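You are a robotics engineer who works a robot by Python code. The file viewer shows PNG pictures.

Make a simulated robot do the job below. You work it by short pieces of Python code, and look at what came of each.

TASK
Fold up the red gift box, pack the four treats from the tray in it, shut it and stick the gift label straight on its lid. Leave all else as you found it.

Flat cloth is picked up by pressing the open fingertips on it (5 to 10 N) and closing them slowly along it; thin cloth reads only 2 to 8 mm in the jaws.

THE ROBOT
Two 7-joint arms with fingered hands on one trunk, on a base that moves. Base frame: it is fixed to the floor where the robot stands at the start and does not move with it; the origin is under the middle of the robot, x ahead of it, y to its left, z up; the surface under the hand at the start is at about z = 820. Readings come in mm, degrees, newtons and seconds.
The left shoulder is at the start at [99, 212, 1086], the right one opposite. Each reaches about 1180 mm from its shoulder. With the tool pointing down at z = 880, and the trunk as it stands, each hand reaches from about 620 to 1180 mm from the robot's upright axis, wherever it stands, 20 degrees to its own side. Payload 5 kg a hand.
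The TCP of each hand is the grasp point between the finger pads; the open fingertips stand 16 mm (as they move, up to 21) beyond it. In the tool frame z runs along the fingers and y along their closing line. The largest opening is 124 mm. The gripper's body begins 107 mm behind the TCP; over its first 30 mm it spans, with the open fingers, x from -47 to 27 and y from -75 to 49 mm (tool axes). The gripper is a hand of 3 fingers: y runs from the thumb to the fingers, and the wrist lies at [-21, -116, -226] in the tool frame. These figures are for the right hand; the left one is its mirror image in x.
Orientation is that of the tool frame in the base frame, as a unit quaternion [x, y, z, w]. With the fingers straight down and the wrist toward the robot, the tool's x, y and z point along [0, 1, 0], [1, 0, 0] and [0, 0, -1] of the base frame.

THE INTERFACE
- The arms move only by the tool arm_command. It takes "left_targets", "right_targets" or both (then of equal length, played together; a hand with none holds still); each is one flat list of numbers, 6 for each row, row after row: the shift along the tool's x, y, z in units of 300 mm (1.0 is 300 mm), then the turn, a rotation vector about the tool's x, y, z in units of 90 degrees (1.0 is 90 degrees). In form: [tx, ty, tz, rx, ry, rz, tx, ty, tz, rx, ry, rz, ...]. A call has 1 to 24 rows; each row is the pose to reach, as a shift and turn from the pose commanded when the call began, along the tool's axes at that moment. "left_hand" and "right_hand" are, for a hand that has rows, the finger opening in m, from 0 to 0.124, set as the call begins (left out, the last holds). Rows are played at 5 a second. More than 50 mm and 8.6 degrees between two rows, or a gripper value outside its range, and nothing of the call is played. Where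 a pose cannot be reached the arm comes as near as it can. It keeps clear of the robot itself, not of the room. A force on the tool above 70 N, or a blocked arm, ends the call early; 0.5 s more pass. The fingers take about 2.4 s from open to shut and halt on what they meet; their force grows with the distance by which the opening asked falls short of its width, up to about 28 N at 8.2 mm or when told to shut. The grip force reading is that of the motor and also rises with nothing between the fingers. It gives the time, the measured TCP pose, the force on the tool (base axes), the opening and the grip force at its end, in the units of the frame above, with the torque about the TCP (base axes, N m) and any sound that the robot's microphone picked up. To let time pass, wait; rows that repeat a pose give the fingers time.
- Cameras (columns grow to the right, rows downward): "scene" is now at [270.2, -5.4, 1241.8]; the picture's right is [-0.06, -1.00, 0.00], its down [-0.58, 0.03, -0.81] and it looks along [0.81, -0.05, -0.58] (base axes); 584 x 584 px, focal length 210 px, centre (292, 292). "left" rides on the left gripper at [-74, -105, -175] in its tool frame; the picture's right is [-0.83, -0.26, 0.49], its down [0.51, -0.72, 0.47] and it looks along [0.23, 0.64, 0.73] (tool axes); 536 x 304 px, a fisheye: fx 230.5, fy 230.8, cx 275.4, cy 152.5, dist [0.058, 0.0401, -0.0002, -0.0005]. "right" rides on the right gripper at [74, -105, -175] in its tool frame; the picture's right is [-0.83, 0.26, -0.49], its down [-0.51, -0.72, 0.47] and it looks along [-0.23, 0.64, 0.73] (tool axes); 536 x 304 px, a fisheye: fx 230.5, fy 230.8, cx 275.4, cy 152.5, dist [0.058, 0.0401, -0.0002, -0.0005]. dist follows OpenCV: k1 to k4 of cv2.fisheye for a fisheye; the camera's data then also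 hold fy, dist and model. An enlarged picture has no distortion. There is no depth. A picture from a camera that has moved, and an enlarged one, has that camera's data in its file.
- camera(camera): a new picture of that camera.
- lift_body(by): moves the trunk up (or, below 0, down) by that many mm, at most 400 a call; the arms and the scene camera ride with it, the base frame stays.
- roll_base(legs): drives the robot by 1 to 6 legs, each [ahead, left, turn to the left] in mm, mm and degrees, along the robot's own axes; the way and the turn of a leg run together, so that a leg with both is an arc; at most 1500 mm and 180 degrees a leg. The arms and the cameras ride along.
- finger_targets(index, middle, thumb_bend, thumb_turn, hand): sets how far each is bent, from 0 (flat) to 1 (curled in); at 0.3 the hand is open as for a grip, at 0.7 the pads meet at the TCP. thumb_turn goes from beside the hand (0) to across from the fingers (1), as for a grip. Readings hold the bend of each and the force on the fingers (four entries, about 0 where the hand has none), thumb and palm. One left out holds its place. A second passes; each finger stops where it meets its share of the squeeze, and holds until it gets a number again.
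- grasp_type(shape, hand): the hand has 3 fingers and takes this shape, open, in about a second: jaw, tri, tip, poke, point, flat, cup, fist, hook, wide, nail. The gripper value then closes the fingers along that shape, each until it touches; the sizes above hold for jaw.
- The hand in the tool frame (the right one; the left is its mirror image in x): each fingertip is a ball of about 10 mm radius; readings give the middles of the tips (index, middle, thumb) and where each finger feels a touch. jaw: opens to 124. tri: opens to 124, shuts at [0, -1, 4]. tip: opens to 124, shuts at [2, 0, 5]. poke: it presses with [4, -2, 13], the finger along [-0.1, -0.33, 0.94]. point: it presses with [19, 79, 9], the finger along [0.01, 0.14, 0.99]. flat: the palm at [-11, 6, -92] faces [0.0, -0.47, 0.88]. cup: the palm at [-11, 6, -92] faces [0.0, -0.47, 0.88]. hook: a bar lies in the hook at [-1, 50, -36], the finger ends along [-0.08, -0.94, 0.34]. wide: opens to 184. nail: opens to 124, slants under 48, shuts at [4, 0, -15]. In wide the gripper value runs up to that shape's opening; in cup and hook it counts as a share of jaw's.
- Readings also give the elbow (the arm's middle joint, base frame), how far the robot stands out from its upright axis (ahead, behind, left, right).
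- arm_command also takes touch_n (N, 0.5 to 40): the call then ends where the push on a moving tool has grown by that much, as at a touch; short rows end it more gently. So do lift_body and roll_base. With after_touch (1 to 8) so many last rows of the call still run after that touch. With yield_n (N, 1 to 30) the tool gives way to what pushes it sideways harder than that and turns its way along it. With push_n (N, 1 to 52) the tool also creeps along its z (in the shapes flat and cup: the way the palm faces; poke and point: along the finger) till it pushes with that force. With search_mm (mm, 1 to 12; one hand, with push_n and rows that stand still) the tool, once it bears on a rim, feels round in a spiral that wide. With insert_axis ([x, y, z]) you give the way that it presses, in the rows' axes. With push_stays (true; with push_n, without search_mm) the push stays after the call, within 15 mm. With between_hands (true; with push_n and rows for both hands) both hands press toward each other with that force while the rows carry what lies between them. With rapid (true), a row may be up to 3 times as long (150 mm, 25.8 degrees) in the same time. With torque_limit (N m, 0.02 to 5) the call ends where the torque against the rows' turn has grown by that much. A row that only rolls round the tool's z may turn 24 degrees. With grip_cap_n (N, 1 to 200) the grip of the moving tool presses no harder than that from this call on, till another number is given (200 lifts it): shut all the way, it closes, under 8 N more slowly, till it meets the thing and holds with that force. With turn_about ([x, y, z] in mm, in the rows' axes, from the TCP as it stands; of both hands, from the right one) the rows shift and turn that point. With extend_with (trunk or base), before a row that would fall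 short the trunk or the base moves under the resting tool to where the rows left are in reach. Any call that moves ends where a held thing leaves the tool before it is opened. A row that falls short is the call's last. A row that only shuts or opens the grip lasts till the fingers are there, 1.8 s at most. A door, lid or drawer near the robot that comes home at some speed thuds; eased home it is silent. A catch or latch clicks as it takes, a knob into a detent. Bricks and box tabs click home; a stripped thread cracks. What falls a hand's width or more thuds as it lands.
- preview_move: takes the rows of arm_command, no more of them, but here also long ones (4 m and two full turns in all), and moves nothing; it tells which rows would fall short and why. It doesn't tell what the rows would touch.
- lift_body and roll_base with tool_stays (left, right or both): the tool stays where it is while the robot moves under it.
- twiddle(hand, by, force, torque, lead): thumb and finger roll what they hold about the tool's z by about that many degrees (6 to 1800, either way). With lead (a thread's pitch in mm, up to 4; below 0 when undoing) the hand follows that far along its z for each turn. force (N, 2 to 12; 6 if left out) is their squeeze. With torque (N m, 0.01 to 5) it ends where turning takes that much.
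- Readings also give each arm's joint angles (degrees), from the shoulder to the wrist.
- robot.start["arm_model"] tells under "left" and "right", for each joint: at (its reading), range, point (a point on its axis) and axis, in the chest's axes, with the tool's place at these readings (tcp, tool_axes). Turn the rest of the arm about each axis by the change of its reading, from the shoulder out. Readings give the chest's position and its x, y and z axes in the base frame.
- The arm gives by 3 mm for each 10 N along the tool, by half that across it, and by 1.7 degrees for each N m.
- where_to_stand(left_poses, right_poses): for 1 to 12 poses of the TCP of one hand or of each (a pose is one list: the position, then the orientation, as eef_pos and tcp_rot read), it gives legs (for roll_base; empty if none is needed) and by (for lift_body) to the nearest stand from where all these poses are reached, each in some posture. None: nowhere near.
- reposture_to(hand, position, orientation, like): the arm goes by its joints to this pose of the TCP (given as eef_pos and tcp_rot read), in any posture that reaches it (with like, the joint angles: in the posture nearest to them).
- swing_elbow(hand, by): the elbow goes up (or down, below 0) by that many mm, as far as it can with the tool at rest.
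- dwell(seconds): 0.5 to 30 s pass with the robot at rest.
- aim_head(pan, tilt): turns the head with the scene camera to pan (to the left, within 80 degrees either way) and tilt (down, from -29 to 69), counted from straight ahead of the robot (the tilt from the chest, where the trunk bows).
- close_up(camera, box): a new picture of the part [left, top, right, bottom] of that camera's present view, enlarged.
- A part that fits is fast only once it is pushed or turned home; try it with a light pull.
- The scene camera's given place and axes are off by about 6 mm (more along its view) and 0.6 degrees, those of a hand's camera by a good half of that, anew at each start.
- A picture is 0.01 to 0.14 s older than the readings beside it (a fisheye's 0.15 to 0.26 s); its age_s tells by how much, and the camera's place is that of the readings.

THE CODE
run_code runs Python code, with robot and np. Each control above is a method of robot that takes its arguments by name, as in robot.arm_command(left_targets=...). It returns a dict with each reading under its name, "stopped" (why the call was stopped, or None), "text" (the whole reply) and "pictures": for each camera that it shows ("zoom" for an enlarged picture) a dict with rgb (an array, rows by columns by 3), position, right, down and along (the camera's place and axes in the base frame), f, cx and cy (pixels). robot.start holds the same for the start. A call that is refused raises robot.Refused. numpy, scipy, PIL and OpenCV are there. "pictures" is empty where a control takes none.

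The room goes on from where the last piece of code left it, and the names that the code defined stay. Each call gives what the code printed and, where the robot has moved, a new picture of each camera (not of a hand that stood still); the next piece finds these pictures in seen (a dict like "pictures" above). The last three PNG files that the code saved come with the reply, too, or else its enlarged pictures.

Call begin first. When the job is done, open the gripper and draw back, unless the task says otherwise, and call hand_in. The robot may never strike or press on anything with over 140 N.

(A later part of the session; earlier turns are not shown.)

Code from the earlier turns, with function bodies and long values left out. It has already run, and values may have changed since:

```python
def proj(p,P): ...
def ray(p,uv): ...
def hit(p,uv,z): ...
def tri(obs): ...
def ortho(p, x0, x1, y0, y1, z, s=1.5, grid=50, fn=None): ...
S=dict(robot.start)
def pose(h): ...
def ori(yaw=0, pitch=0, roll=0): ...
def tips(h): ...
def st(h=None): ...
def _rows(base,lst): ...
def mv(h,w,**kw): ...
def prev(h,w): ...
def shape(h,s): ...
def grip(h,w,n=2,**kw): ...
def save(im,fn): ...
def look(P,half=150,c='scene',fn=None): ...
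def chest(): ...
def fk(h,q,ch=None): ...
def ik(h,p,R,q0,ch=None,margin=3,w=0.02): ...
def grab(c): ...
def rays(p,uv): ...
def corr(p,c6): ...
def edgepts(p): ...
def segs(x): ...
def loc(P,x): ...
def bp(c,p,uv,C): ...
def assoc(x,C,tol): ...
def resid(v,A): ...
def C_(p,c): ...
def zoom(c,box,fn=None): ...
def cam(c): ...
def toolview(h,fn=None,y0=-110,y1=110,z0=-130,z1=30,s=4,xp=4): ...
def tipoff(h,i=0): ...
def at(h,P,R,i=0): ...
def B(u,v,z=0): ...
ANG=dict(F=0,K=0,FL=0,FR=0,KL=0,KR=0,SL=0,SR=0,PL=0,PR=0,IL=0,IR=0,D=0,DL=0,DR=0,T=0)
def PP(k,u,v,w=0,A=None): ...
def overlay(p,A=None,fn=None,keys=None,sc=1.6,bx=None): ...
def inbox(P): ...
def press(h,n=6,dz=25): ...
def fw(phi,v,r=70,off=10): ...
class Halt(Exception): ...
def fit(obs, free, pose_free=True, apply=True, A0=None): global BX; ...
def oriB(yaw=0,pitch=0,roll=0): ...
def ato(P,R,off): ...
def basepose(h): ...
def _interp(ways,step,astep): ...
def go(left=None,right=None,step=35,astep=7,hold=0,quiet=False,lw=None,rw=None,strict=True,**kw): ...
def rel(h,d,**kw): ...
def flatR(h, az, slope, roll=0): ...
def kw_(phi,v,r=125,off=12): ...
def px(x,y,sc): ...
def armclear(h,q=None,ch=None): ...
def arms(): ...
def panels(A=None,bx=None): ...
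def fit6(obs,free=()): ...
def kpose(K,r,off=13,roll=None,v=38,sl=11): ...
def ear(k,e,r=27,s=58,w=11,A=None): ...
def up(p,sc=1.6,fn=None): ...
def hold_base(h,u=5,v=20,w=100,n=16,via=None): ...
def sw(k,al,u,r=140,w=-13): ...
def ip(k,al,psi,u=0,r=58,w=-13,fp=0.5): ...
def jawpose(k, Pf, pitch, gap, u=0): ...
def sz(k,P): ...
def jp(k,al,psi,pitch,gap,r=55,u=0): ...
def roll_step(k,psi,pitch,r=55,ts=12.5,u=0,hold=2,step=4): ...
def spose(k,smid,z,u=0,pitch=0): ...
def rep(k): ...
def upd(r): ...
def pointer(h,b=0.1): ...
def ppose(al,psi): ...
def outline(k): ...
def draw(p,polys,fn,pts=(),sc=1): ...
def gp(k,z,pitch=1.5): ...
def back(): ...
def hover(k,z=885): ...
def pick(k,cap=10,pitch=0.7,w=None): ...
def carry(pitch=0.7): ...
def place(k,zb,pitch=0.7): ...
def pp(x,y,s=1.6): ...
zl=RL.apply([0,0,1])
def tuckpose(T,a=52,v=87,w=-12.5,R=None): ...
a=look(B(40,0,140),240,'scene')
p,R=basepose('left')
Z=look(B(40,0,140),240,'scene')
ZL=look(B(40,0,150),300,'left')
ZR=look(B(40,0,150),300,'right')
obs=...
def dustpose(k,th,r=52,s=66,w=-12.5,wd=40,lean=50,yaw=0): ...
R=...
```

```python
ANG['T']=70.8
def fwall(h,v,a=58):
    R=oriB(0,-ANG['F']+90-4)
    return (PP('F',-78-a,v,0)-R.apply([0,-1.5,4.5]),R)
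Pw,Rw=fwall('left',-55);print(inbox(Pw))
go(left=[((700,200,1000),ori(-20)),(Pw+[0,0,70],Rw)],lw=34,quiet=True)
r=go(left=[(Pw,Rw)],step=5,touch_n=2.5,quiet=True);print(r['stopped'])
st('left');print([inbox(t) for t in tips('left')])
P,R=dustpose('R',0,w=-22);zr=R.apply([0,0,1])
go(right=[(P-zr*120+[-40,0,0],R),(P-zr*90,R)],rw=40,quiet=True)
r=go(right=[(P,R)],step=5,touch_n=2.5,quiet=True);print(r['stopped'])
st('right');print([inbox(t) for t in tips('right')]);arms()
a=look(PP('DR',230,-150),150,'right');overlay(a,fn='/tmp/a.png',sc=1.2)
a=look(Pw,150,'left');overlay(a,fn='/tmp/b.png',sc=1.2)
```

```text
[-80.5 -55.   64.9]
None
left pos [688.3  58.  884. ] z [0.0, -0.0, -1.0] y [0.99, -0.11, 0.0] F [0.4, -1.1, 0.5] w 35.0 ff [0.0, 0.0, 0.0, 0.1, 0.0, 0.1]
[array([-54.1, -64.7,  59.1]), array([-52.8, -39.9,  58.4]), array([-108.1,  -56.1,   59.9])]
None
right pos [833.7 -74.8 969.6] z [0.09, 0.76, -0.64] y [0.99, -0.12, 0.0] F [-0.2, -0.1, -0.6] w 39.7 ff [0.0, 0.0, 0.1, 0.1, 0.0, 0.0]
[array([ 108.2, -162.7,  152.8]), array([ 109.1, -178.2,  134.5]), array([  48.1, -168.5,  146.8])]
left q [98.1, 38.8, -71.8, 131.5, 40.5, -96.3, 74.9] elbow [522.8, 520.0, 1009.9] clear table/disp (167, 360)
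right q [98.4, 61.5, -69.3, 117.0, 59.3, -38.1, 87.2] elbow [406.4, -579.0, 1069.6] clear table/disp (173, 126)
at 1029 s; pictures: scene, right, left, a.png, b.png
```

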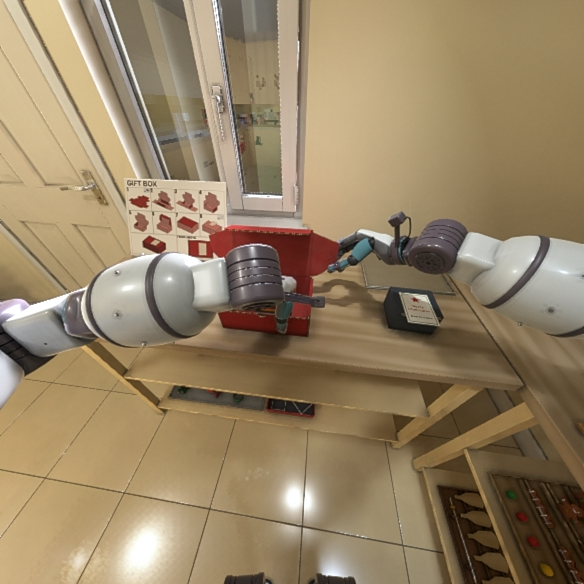

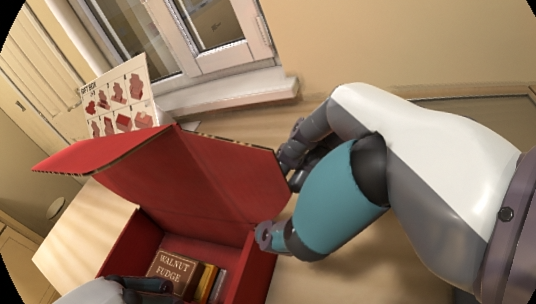

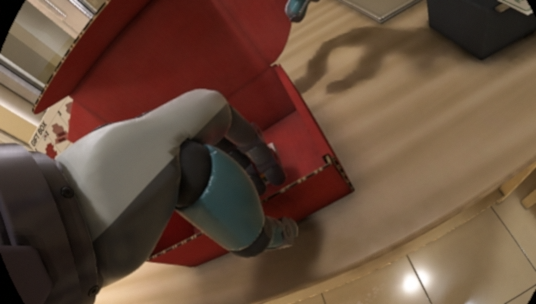

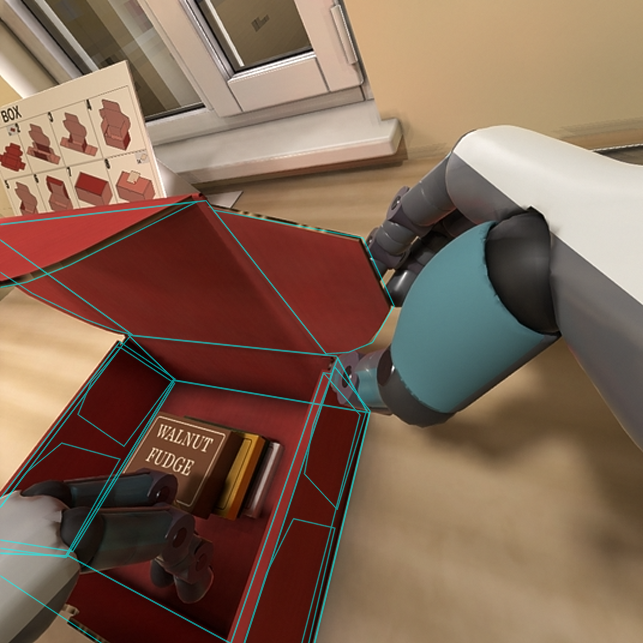

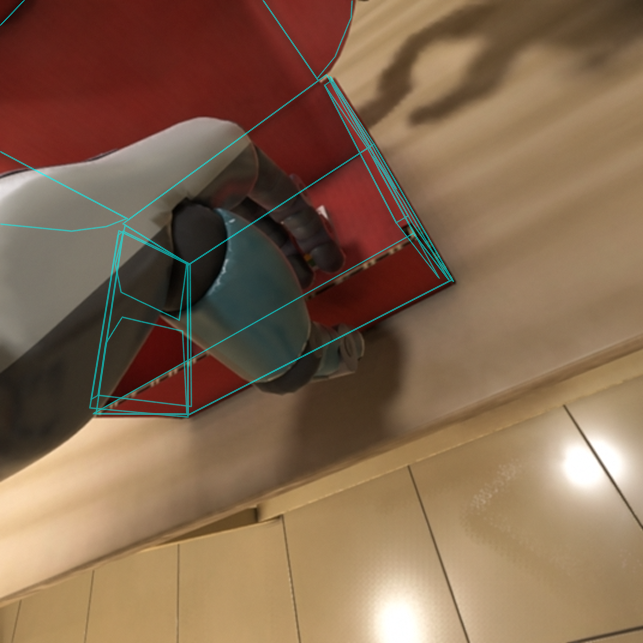

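```python
def holddown(h,n=12,step=1.5,mx=10):
    for i in range(mx):
        rel(h,(0,0,-step),quiet=True,hold=2)
        f=np.array(S[h+'_mean force'])
        if f[2]>n: break
    print('hold',i,f)
rel('left',(1.5,0,0),quiet=True)
grip('left',0,n=8,grip_cap_n=26);st('left')
holddown('left',11)
print([inbox(t) for t in tips('left')])
for th in (0,10,20,30,40,50):
    go(right=[dustpose('R',th)],quiet=True,step=6,hold=2)
    print(th,'FR',S['right_mean force'],S['right_finger forces'][:2],'FL',S['left_mean force'],S['right_touch'][:2])
a=look(PP('DR',230,-130),170,'right');overlay(a,{'DR':50},fn='/tmp/a.png',sc=1.2)
a=look(PP('DR',200,-130),170,'left');overlay(a,{'DR':50},fn='/tmp/b.png',sc=1.2)
a=look(PP('DR',200,-130),170,'scene');overlay(a,{'DR':50},fn='/tmp/c.png',sc=1.2)
```

```text
left pos [689.6  59.1 884.9] z [0.0, -0.0, -1.0] y [0.99, -0.11, 0.0] F [0.4, -0.2, -0.1] w 1.1 ff [11.8, 9.6, 0.0, 0.0, 21.7, 0.0]
  OFF left 5.0 0.2
  OFF left 6.4 0.2
  OFF left 7.4 0.2
hold 4 [-2.3  0.1 12. ]
[array([-73.7, -62.6,  60.5]), array([-73.5, -41.3,  60.1]), array([-90.9, -54.6,  60.8])]
0 FR [-0.33, -0.08, -0.03] [0.1, 0.0] FL [-2.22, 0.48, 11.89] [[14.0, 53.7, 15.9], None]
10 FR [1.02, -0.19, 0.06] [1.1, 0.0] FL [-3.0, 0.49, 11.87] [[9.3, 21.9, 5.3], None]
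20 FR [1.45, 0.05, 0.07] [1.4, 0.0] FL [-2.43, 0.81, 11.97] [[7.9, 22.4, 6.0], None]
30 FR [1.73, -0.23, -1.09] [1.4, 0.0] FL [-2.39, 0.94, 11.96] [[9.3, 20.7, 6.7], None]
40 FR [1.56, -1.85, -0.33] [1.4, 0.3] FL [-2.42, 1.57, 11.86] [[8.6, 21.7, 7.1], None]
50 FR [1.94, -2.71, -0.42] [3.0, 0.0] FL [-2.39, 1.36, 12.21] [[9.2, 23.0, 8.4], None]
at 1043 s; pictures: scene, right, left, a.png, b.png, c.png
```

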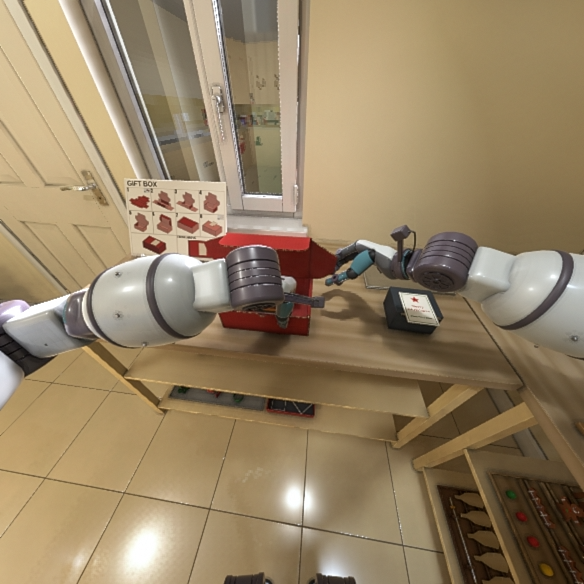

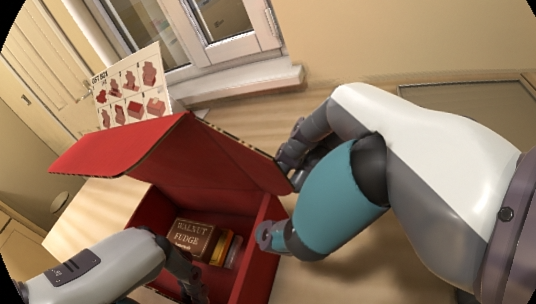

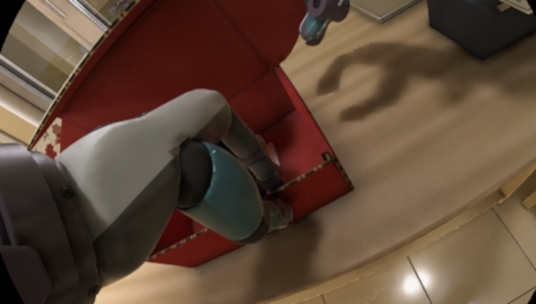

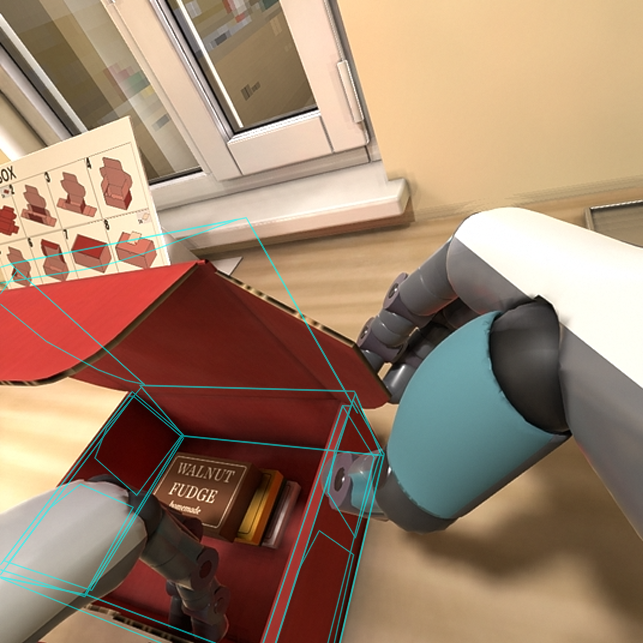

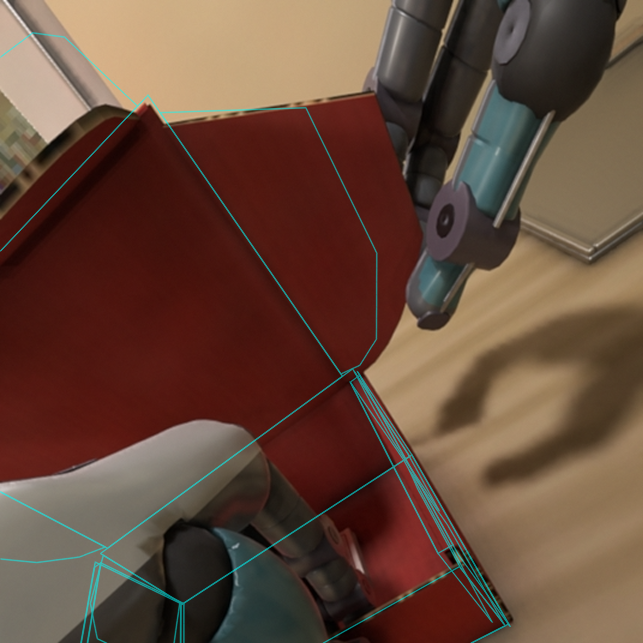

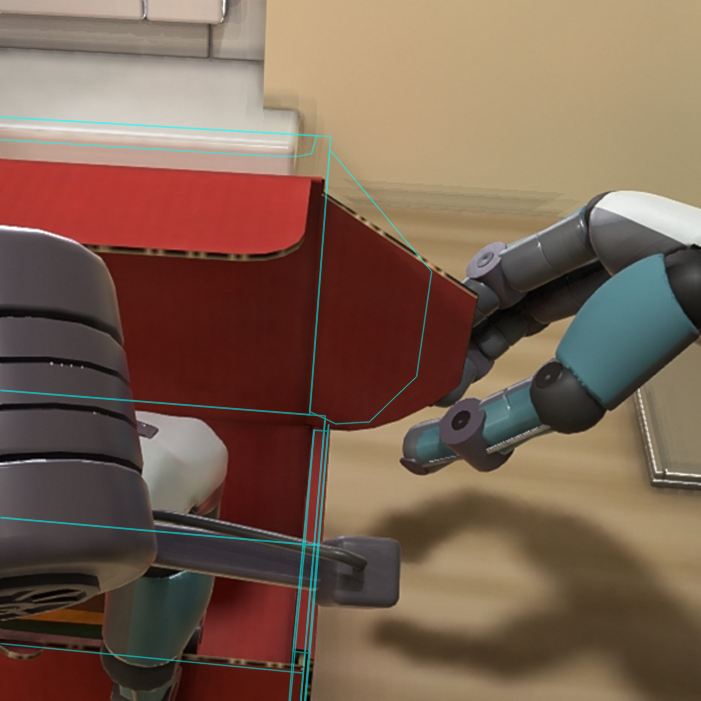

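```python
a1=look(PP('DR',230,-130),170,'right');a2=look(PP('DR',200,-130),170,'left');a3=look(PP('DR',200,-130),170,'scene')
obs=[(a1,1.2,[('D',313,-111,207,261),('DR',281,-183,358,347),('D',160,-111,345,409)]),(a2,1.2,[('D',313,-111,149,104),('DR',281,-183,375,93),('D',160,-111,342,381)]),(a3,1.2,[('D',313,-111,324,179),('DR',281,-183,476,296),('D',160,-111,311,424)])]
A_keep=dict(ANG)
fit(obs,['K','D','DR'],pose_free=False)
T_=panels()[0]['DR'];print([ (np.linalg.inv(T_)@np.r_[t,1])[:3].round(1) for t in tips('right')])
overlay(a2,fn='/tmp/b.png',sc=1.2)
```

```text
BX [774.3 104.8  -6.4] {'K': 88.6, 'D': 12.3, 'DR': 22.1} res [1.5 1.1 7.3 2.1 3.2 1.9 0.7 1.  1.5]
[array([ 227. , -159.1,   -6.9]), array([ 209.5, -174.1,   -9.5]), array([ 233.6, -187.1,   47.2])]
at 1043 s; pictures: b.png
```

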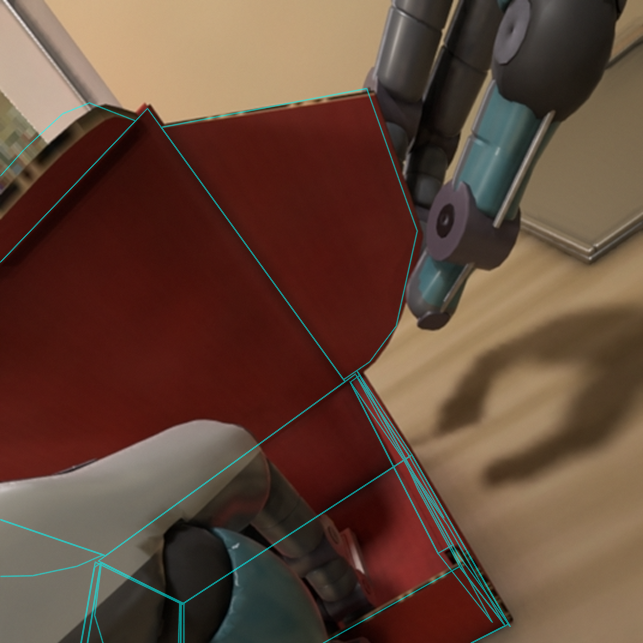

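```python
def dustpose(k,th,r=52,s=64,w=-11,wd=40,lean=50,yaw=0,A=None):
    sg=1 if k=='L' else -1
    R=oriB(-sg*yaw,0,-sg*lean)
    return (PP('D'+k,160+s,sg*(111+r),w,dict(A or {},**{'D'+k:th}))-R.apply([-9*sg,wd/2+10,5]),R)
for th,K,D in ((30,89,13),(40,89,13),(50,89,12),(60,88,10.5),(70,87,9)):
    go(right=[dustpose('R',th,A={'K':K,'D':D})],quiet=True,step=6,hold=2)
    print(th,'FR',S['right_mean force'],S['right_finger forces'][:2],'FL',S['left_mean force'],S['right_touch'][:2])
A={'K':87,'D':9,'DR':70}
a=look(PP('DR',230,-130),170,'right');overlay(a,A,fn='/tmp/a.png',sc=1.2)
a=look(PP('DR',200,-130),170,'left');overlay(a,A,fn='/tmp/b.png',sc=1.2)
a=look(PP('DR',200,-130),170,'scene');overlay(a,A,fn='/tmp/c.png',sc=1.2)
```

```text
30 FR [2.26, -0.13, 1.64] [2.3, 0.0] FL [-2.02, 0.56, 11.92] [[9.5, 22.3, 8.2], None]
40 FR [2.65, -0.04, 0.83] [2.4, 0.0] FL [-2.17, 0.67, 11.7] [[8.6, 23.2, 9.4], None]
50 FR [2.6, -1.08, -0.25] [2.5, 0.1] FL [-2.24, 1.13, 11.94] [[11.4, 24.5, 10.7], None]
60 FR [1.85, -2.34, 0.28] [2.8, 0.1] FL [-2.46, 1.13, 11.8] [[12.2, 28.8, 14.8], None]
70 FR [1.07, -3.07, -0.5] [2.8, 0.0] FL [-2.25, 1.63, 11.62] [[13.2, 30.2, 15.2], None]
at 1048 s; pictures: scene, right, a.png, b.png, c.png
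```

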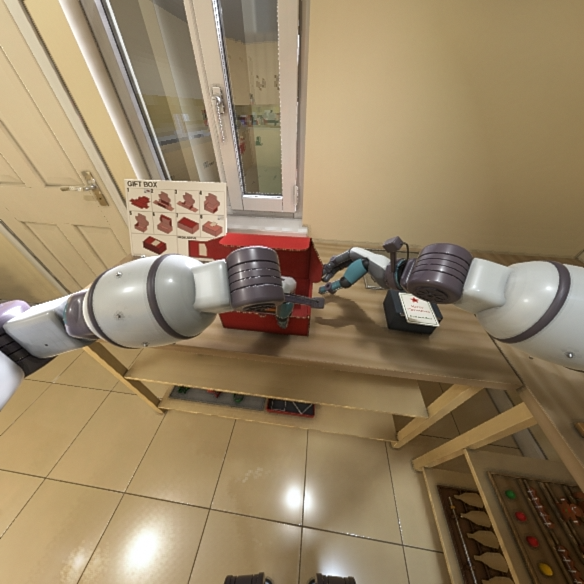

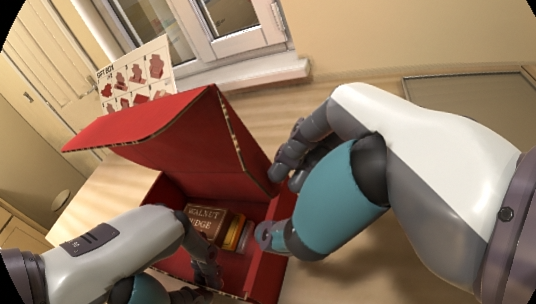

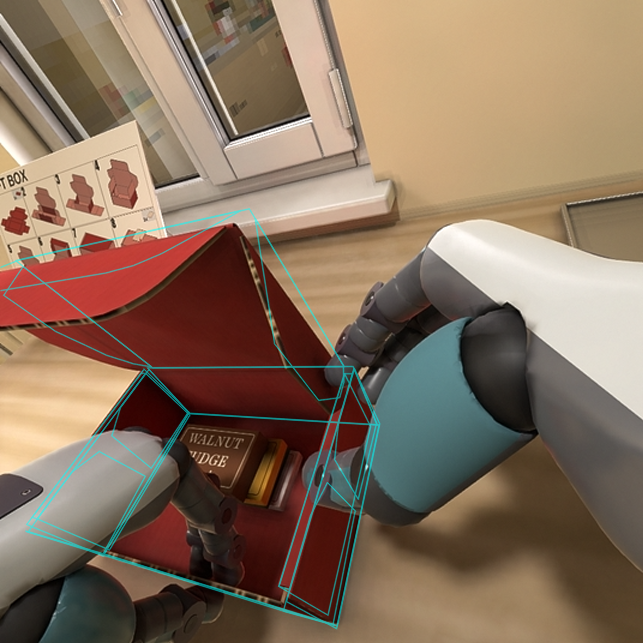

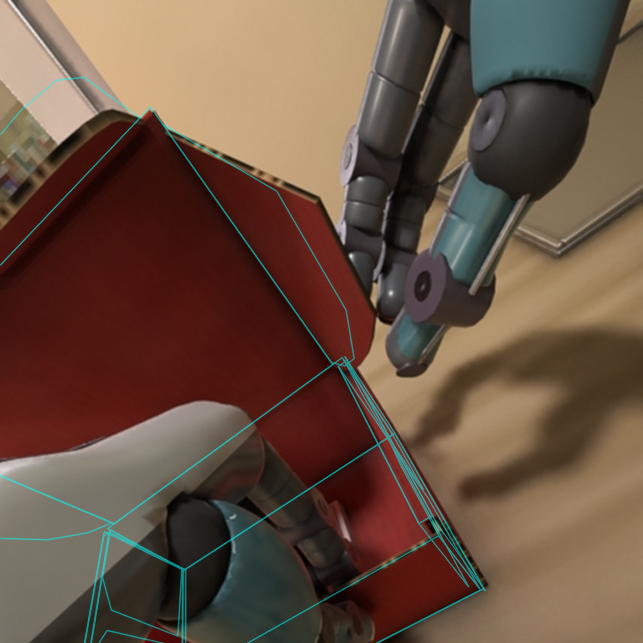

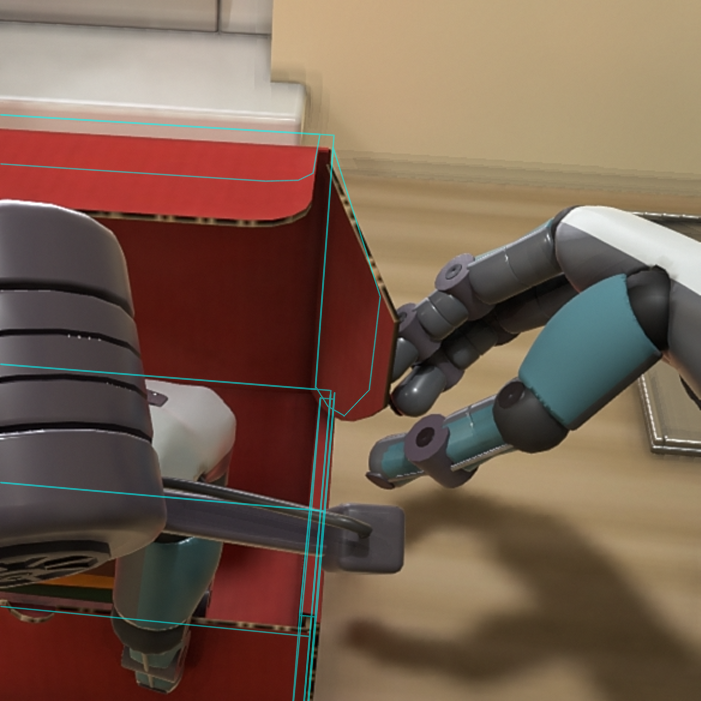

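```python
for th,K,D in ((76,85,7),(84,83,6),(92,83,5),(100,83,5)):
    go(right=[dustpose('R',th,w=-12.5,A={'K':K,'D':D})],quiet=True,step=6,hold=2)
    print(th,'FR',S['right_mean force'],S['right_finger forces'],'FL',S['left_mean force'],S['right_touch'][:2])
    if np.linalg.norm(S['right_mean force'])>7: break
A={'K':83,'D':7,'DR':th}
a=look(PP('DR',230,-130),170,'right');overlay(a,A,fn='/tmp/a.png',sc=1.2)
a=look(PP('DR',200,-130),170,'left');overlay(a,A,fn='/tmp/b.png',sc=1.2)
a=look(PP('DR',200,-130),120,'scene');overlay(a,A,fn='/tmp/c.png',sc=1.2)
```

```text
76 FR [-0.46, -2.91, 0.27] [2.4, 0.0, 0.0, 0.1, 0.0, 0.1] FL [-1.57, 1.06, 11.47] [[13.9, 31.5, 17.3], None]
84 FR [-0.63, -2.79, -0.36] [3.0, 0.0, 0.0, 0.0, 0.1, 0.0] FL [-1.44, 1.38, 11.62] [[12.8, 31.6, 16.5], None]
92 FR [-0.79, -2.66, -0.28] [2.8, 0.0, 0.1, 0.0, 0.0, 0.0] FL [-1.59, 0.99, 11.59] [[13.3, 31.0, 16.9], None]
100 FR [-0.22, -2.34, -0.5] [2.3, 0.0, 0.0, 0.0, 0.0, 0.1] FL [-1.13, 2.02, 11.54] [[12.8, 31.4, 16.2], None]
at 1052 s; pictures: scene, right, a.png, b.png, c.png
```

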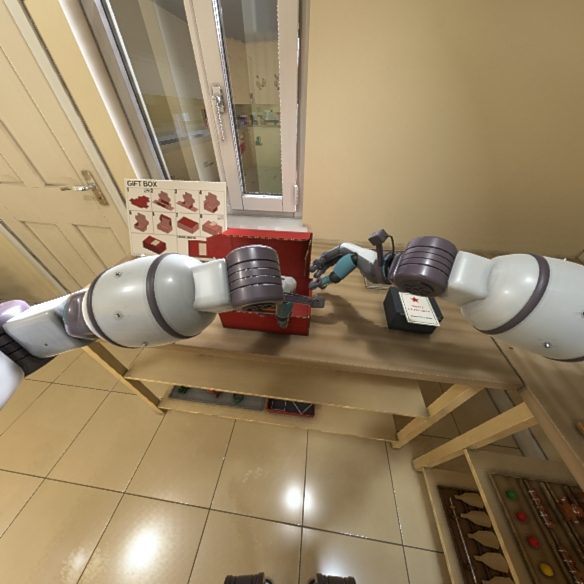

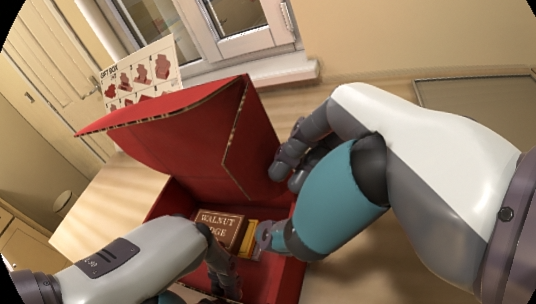

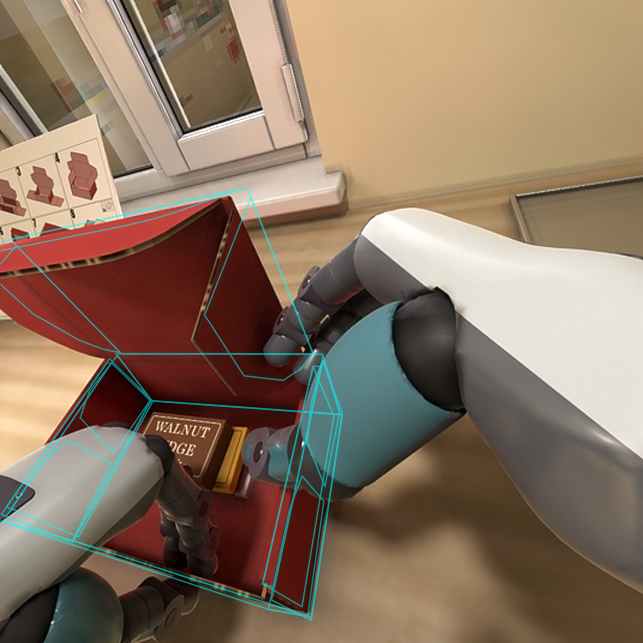

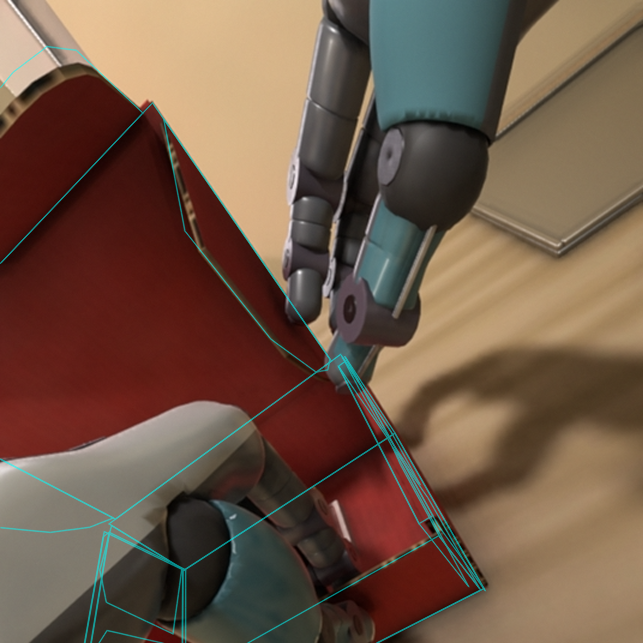

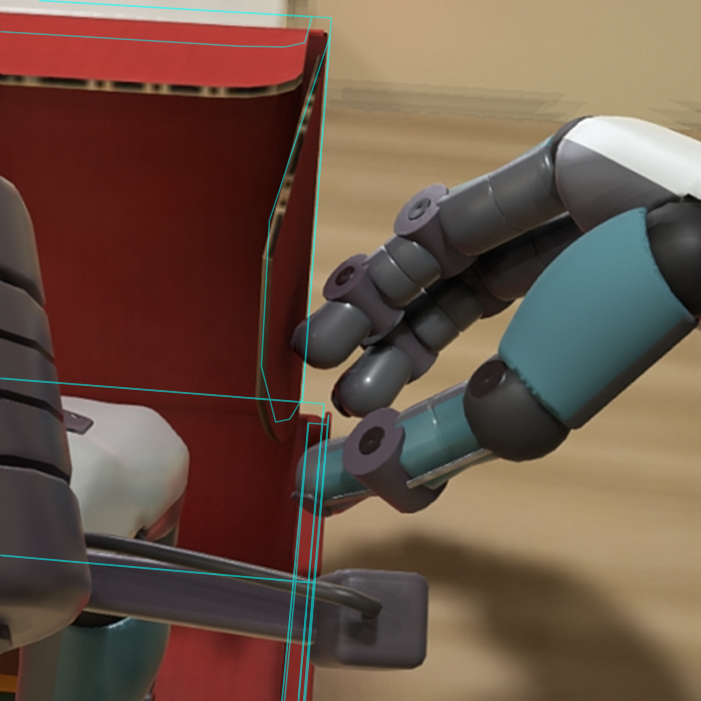

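```python
for th in (104,96,88,80,72,62):
    go(right=[dustpose('R',th,w=-12.5,A={'K':84,'D':6})],quiet=True,step=6,hold=2)
    print(th,'FR',S['right_mean force'],S['right_finger forces'][:2])
p,R=basepose('right')
go(right=[(p-R.apply([0,0,70]),R)],quiet=True)
a1=look(PP('DR',230,-130),170,'right');up(a1,1.2,'/tmp/a.png')
a2=look(PP('DR',200,-130),170,'left');up(a2,1.2,'/tmp/b.png')
a3=look(PP('D',190,-110),100,'scene');up(a3,1.2,'/tmp/c.png')
```

```text
104 FR [-0.02, -2.73, 0.15] [1.9, 0.1]
96 FR [0.02, -1.07, -0.38] [1.2, 0.0]
88 FR [-0.59, -1.02, -0.35] [1.1, 0.1]
80 FR [0.08, -0.69, -0.49] [0.4, 0.1]
72 FR [-0.35, -0.2, 0.27] [0.0, 0.0]
62 FR [0.21, -0.17, 0.32] [0.0, 0.1]
at 1058 s; pictures: scene, right, a.png, b.png, c.png
```

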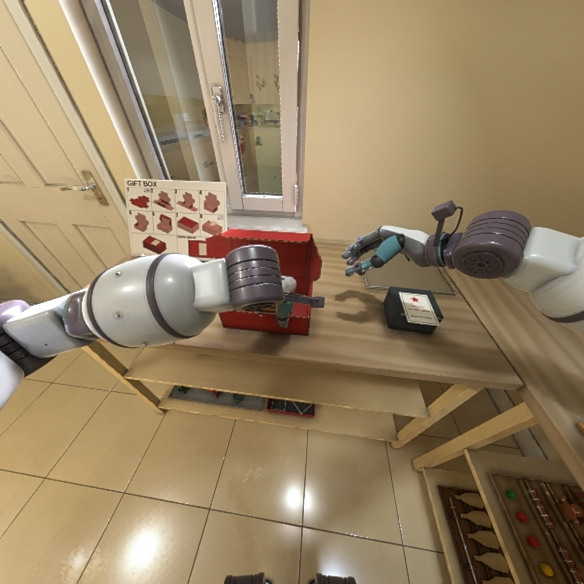

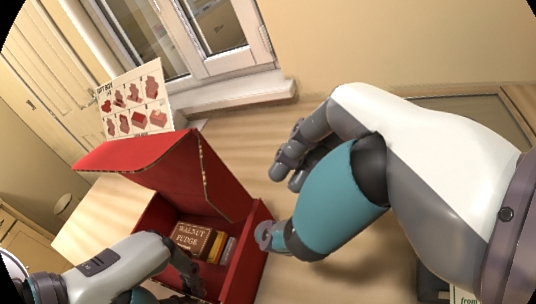

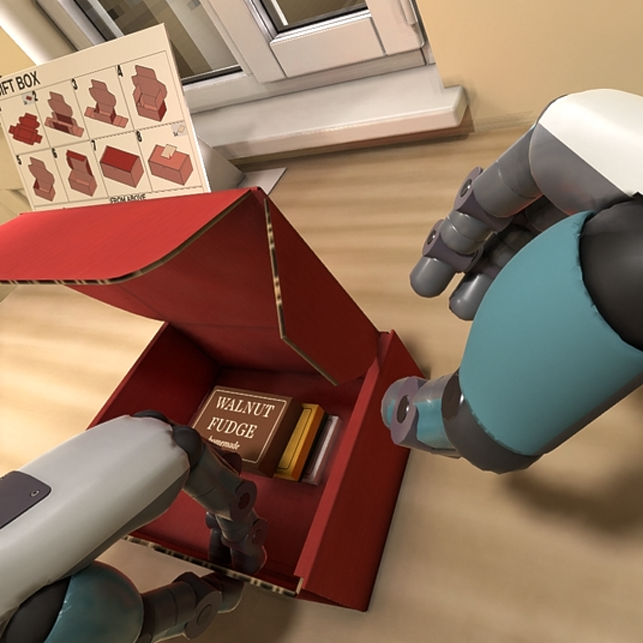

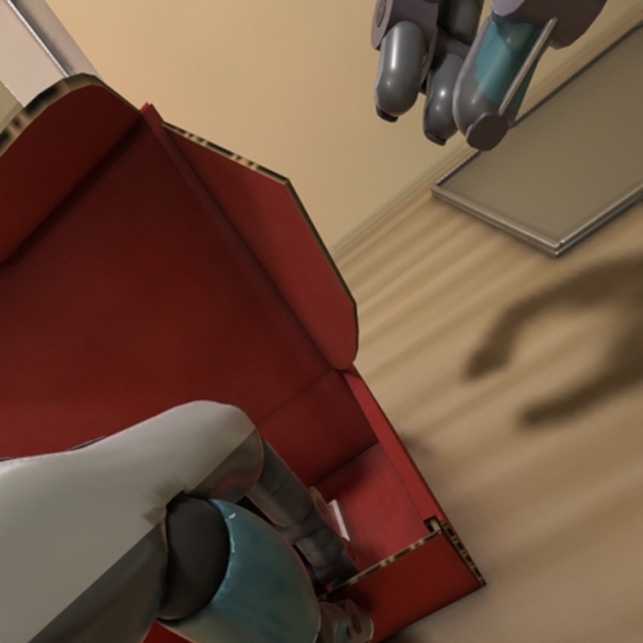

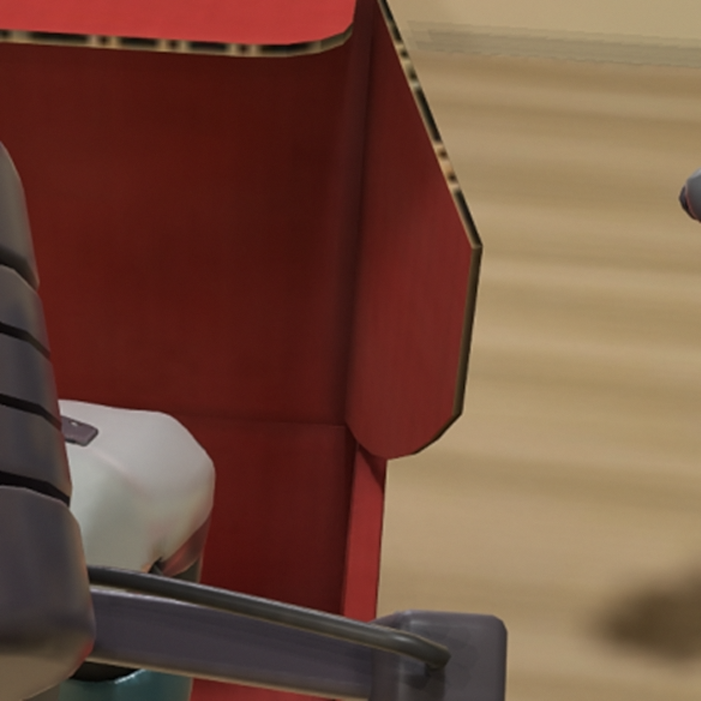

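```python
ANG.update(DR=70,K=86,D=8)
rel('left',(0,0,7),quiet=True,hold=1)
grip('left',30,n=4)
rel('left',(0,0,80),quiet=True,step=15)
go(left=[((690,200,1000),ori(-20)),((720,380,1030),ori(-30))],quiet=True)
go(right=[((700,-130,1010),ori(10))],quiet=True,rw=34)
Z=look(B(40,0,140),240,'scene');overlay(Z,fn='/tmp/a.png')
ZL=look(B(40,0,150),300,'left');overlay(ZL,fn='/tmp/b.png')
ZR=look(B(40,0,150),300,'right');overlay(ZR,fn='/tmp/c.png')
Pw,Rw=fwall('right',45)
prev('right',[(Pw+[0,0,70],Rw),(Pw,Rw)])
```

```text
every row is in reach
right fingertips at the last pose, as now bent (base frame): [[724.0, 164.0, 880.0], [721.0, 141.0, 880.0], [669.0, 162.0, 883.0]]
at 1068 s; pictures: scene, right, left, a.png, b.png, c.png
```

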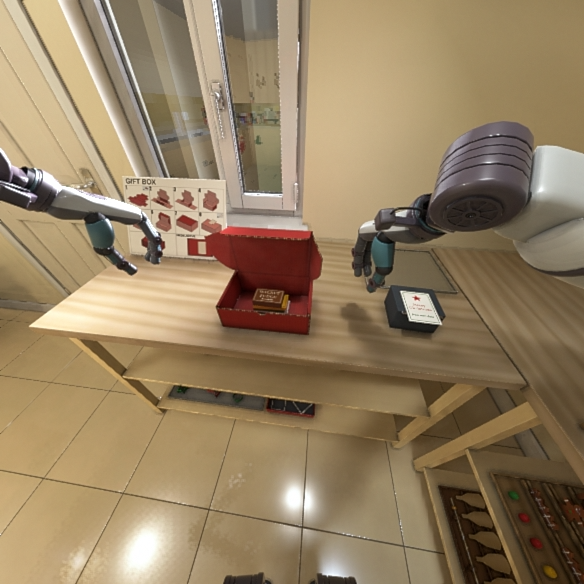

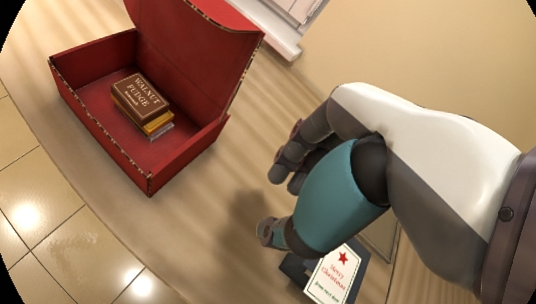

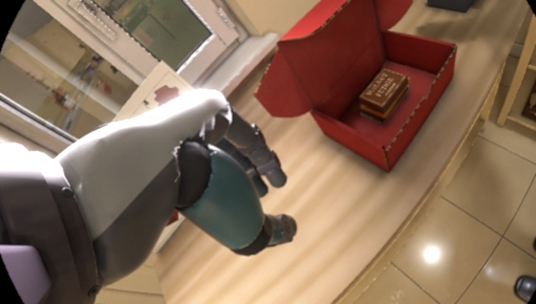

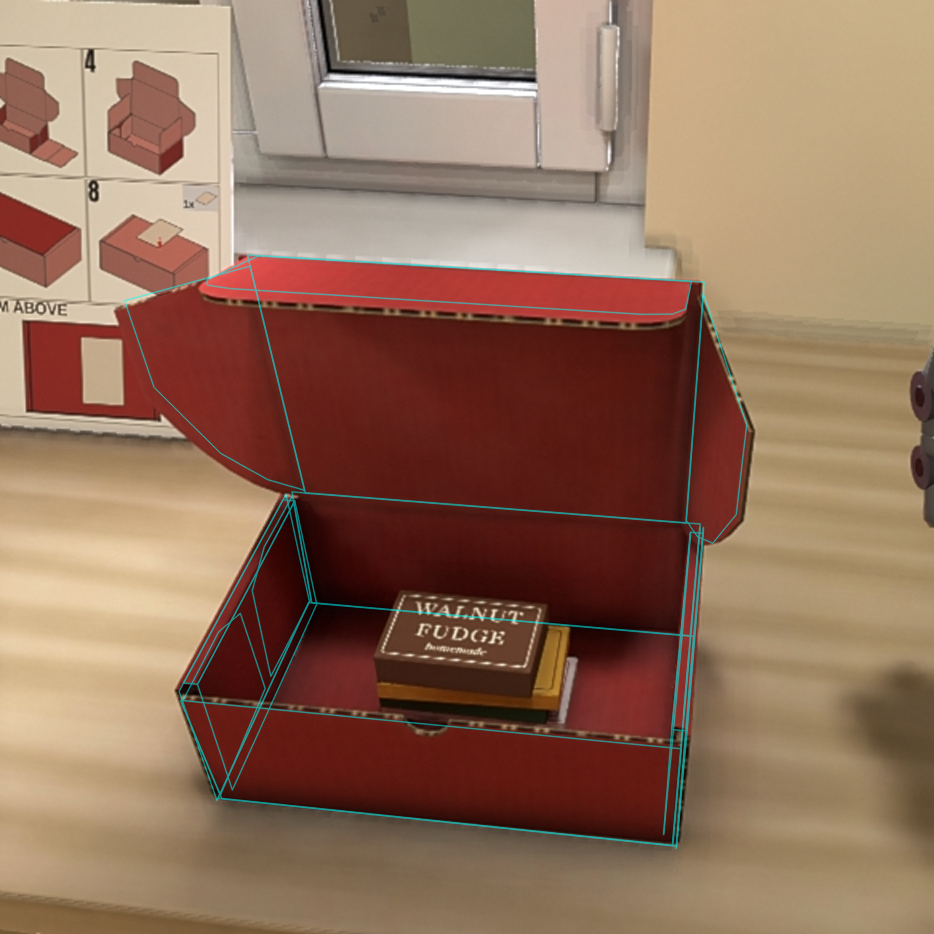

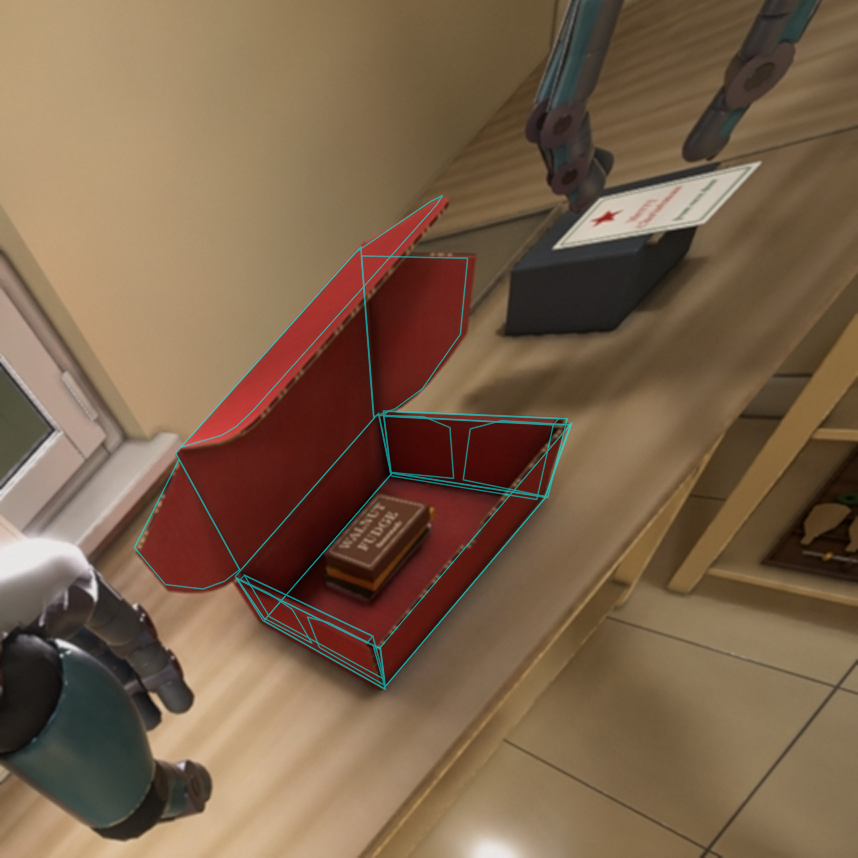

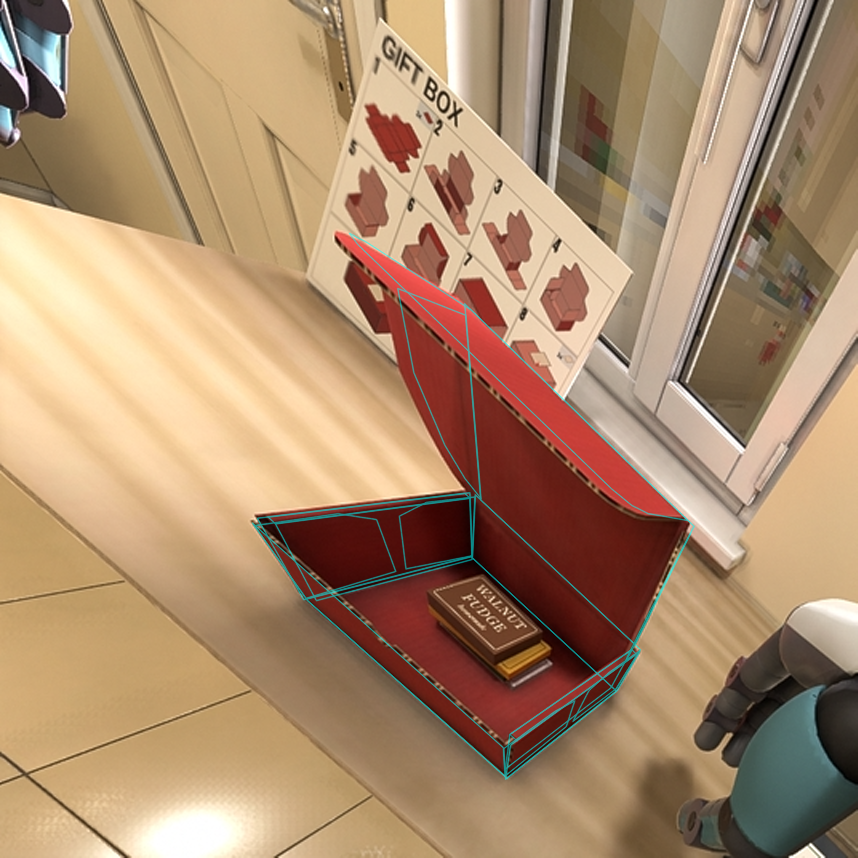

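```python
ANG.update(D=9,T=72,F=87)
Pw,Rw=fwall('right',45)
go(right=[((690,60,975),oriB(0)),(Pw+[0,0,70],Rw)],quiet=True)
r=go(right=[(Pw,Rw)],step=5,touch_n=2.5,quiet=True);print(r['stopped'])
print([inbox(t) for t in tips('right')])
P,R=dustpose('L',0,w=-22);zr=R.apply([0,0,1])
go(left=[(P-zr*120+[-40,0,0],R),(P-zr*90,R)],lw=40,quiet=True)
r=go(left=[(P,R)],step=5,touch_n=2.5,quiet=True);print(r['stopped'])
print([inbox(t) for t in tips('left')]);arms()
assert not r['stopped']
grip('right',0,n=8,grip_cap_n=26);st('right')
holddown('right',11)
print([inbox(t) for t in tips('right')])
for th,K,D in ((0,87,10),(10,88.5,11.5),(20,89,13),(30,89,14),(42,89,14),(54,89,13),(66,88,12)):
    go(left=[dustpose('L',th,A={'K':K,'D':D})],quiet=True,step=6,hold=2)
    print(th,'FL',S['left_mean force'],S['left_finger forces'][:2],'FR',S['right_mean force'],S['left_touch'][:2])
    if np.linalg.norm(S['left_mean force'])>7: break
A={'K':K,'D':D,'DL':th}
a=look(PP('DL',230,130),170,'left');overlay(a,A,fn='/tmp/a.png',sc=1.2)
a=look(PP('DL',200,130),170,'right');overlay(a,A,fn='/tmp/b.png',sc=1.2)
a=look(PP('DL',200,130),170,'scene');overlay(a,A,fn='/tmp/c.png',sc=1.2)
```

```text
None
[array([-51.7,  51.8,  61. ]), array([-52.4,  29. ,  60.5]), array([-106.6,   44.1,   64.1])]
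None
[array([ 99.8, 164. , 146.5]), array([100.5, 179.4, 128.7]), array([ 39.8, 171. , 141.8])]
left q [91.6, 63.6, -56.7, 99.8, 104.1, -43.0, 32.3] elbow [375.0, 663.9, 1046.6] clear table/disp (182, 685)
right q [120.9, 18.6, -93.6, 118.1, 52.0, -97.0, 104.9] elbow [631.4, -293.0, 1138.0] clear table/disp (221, 176)
right pos [701.7 158.1 885.4] z [-0.02, 0.0, -1.0] y [0.99, -0.1, -0.02] F [-0.3, 1.2, -0.2] w 1.5 ff [14.2, 7.0, 0.0, 0.0, 21.5, 0.0]
  OFF right 6.1 0.4
  OFF right 7.5 0.4
  OFF right 8.9 0.4
hold 5 [-0.4 -1.5 12.3]
[array([-73.3,  52.3,  60.5]), array([-73.6,  30.5,  61.9]), array([-91.9,  45.1,  62.8])]
0 FL [-0.19, 0.12, -0.01] [0.0, 0.0] FR [-0.13, -1.07, 11.9] [[-8.1, -1.3, 4.1], [14.2, -1.9, 5.0]]
10 FL [1.41, 0.48, -0.09] [1.5, 0.2] FR [-0.06, -0.87, 12.32] [[-8.9, 21.9, 7.5], None]
20 FL [2.57, -0.96, 0.04] [2.1, 0.3] FR [-0.42, -0.23, 12.22] [[-9.3, 22.8, 8.0], None]
30 FL [3.07, -0.42, 0.51] [2.6, 0.0] FR [-0.54, -0.16, 11.84] [[-10.3, 23.3, 9.0], None]
42 FL [2.9, -0.01, 0.56] [2.6, 0.0] FR [-0.62, -0.27, 11.99] [[-9.7, 23.1, 9.7], None]
54 FL [3.05, 1.26, 0.45] [2.9, 0.0] FR [-0.4, -1.06, 12.07] [[-14.5, 30.4, 16.3], None]
66 FL [2.13, 1.83, -0.22] [2.6, 0.1] FR [0.17, -1.23, 12.1] [[-12.8, 30.2, 16.6], None]
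at 1096 s; pictures: scene, right, left, a.png, b.png, c.png
```

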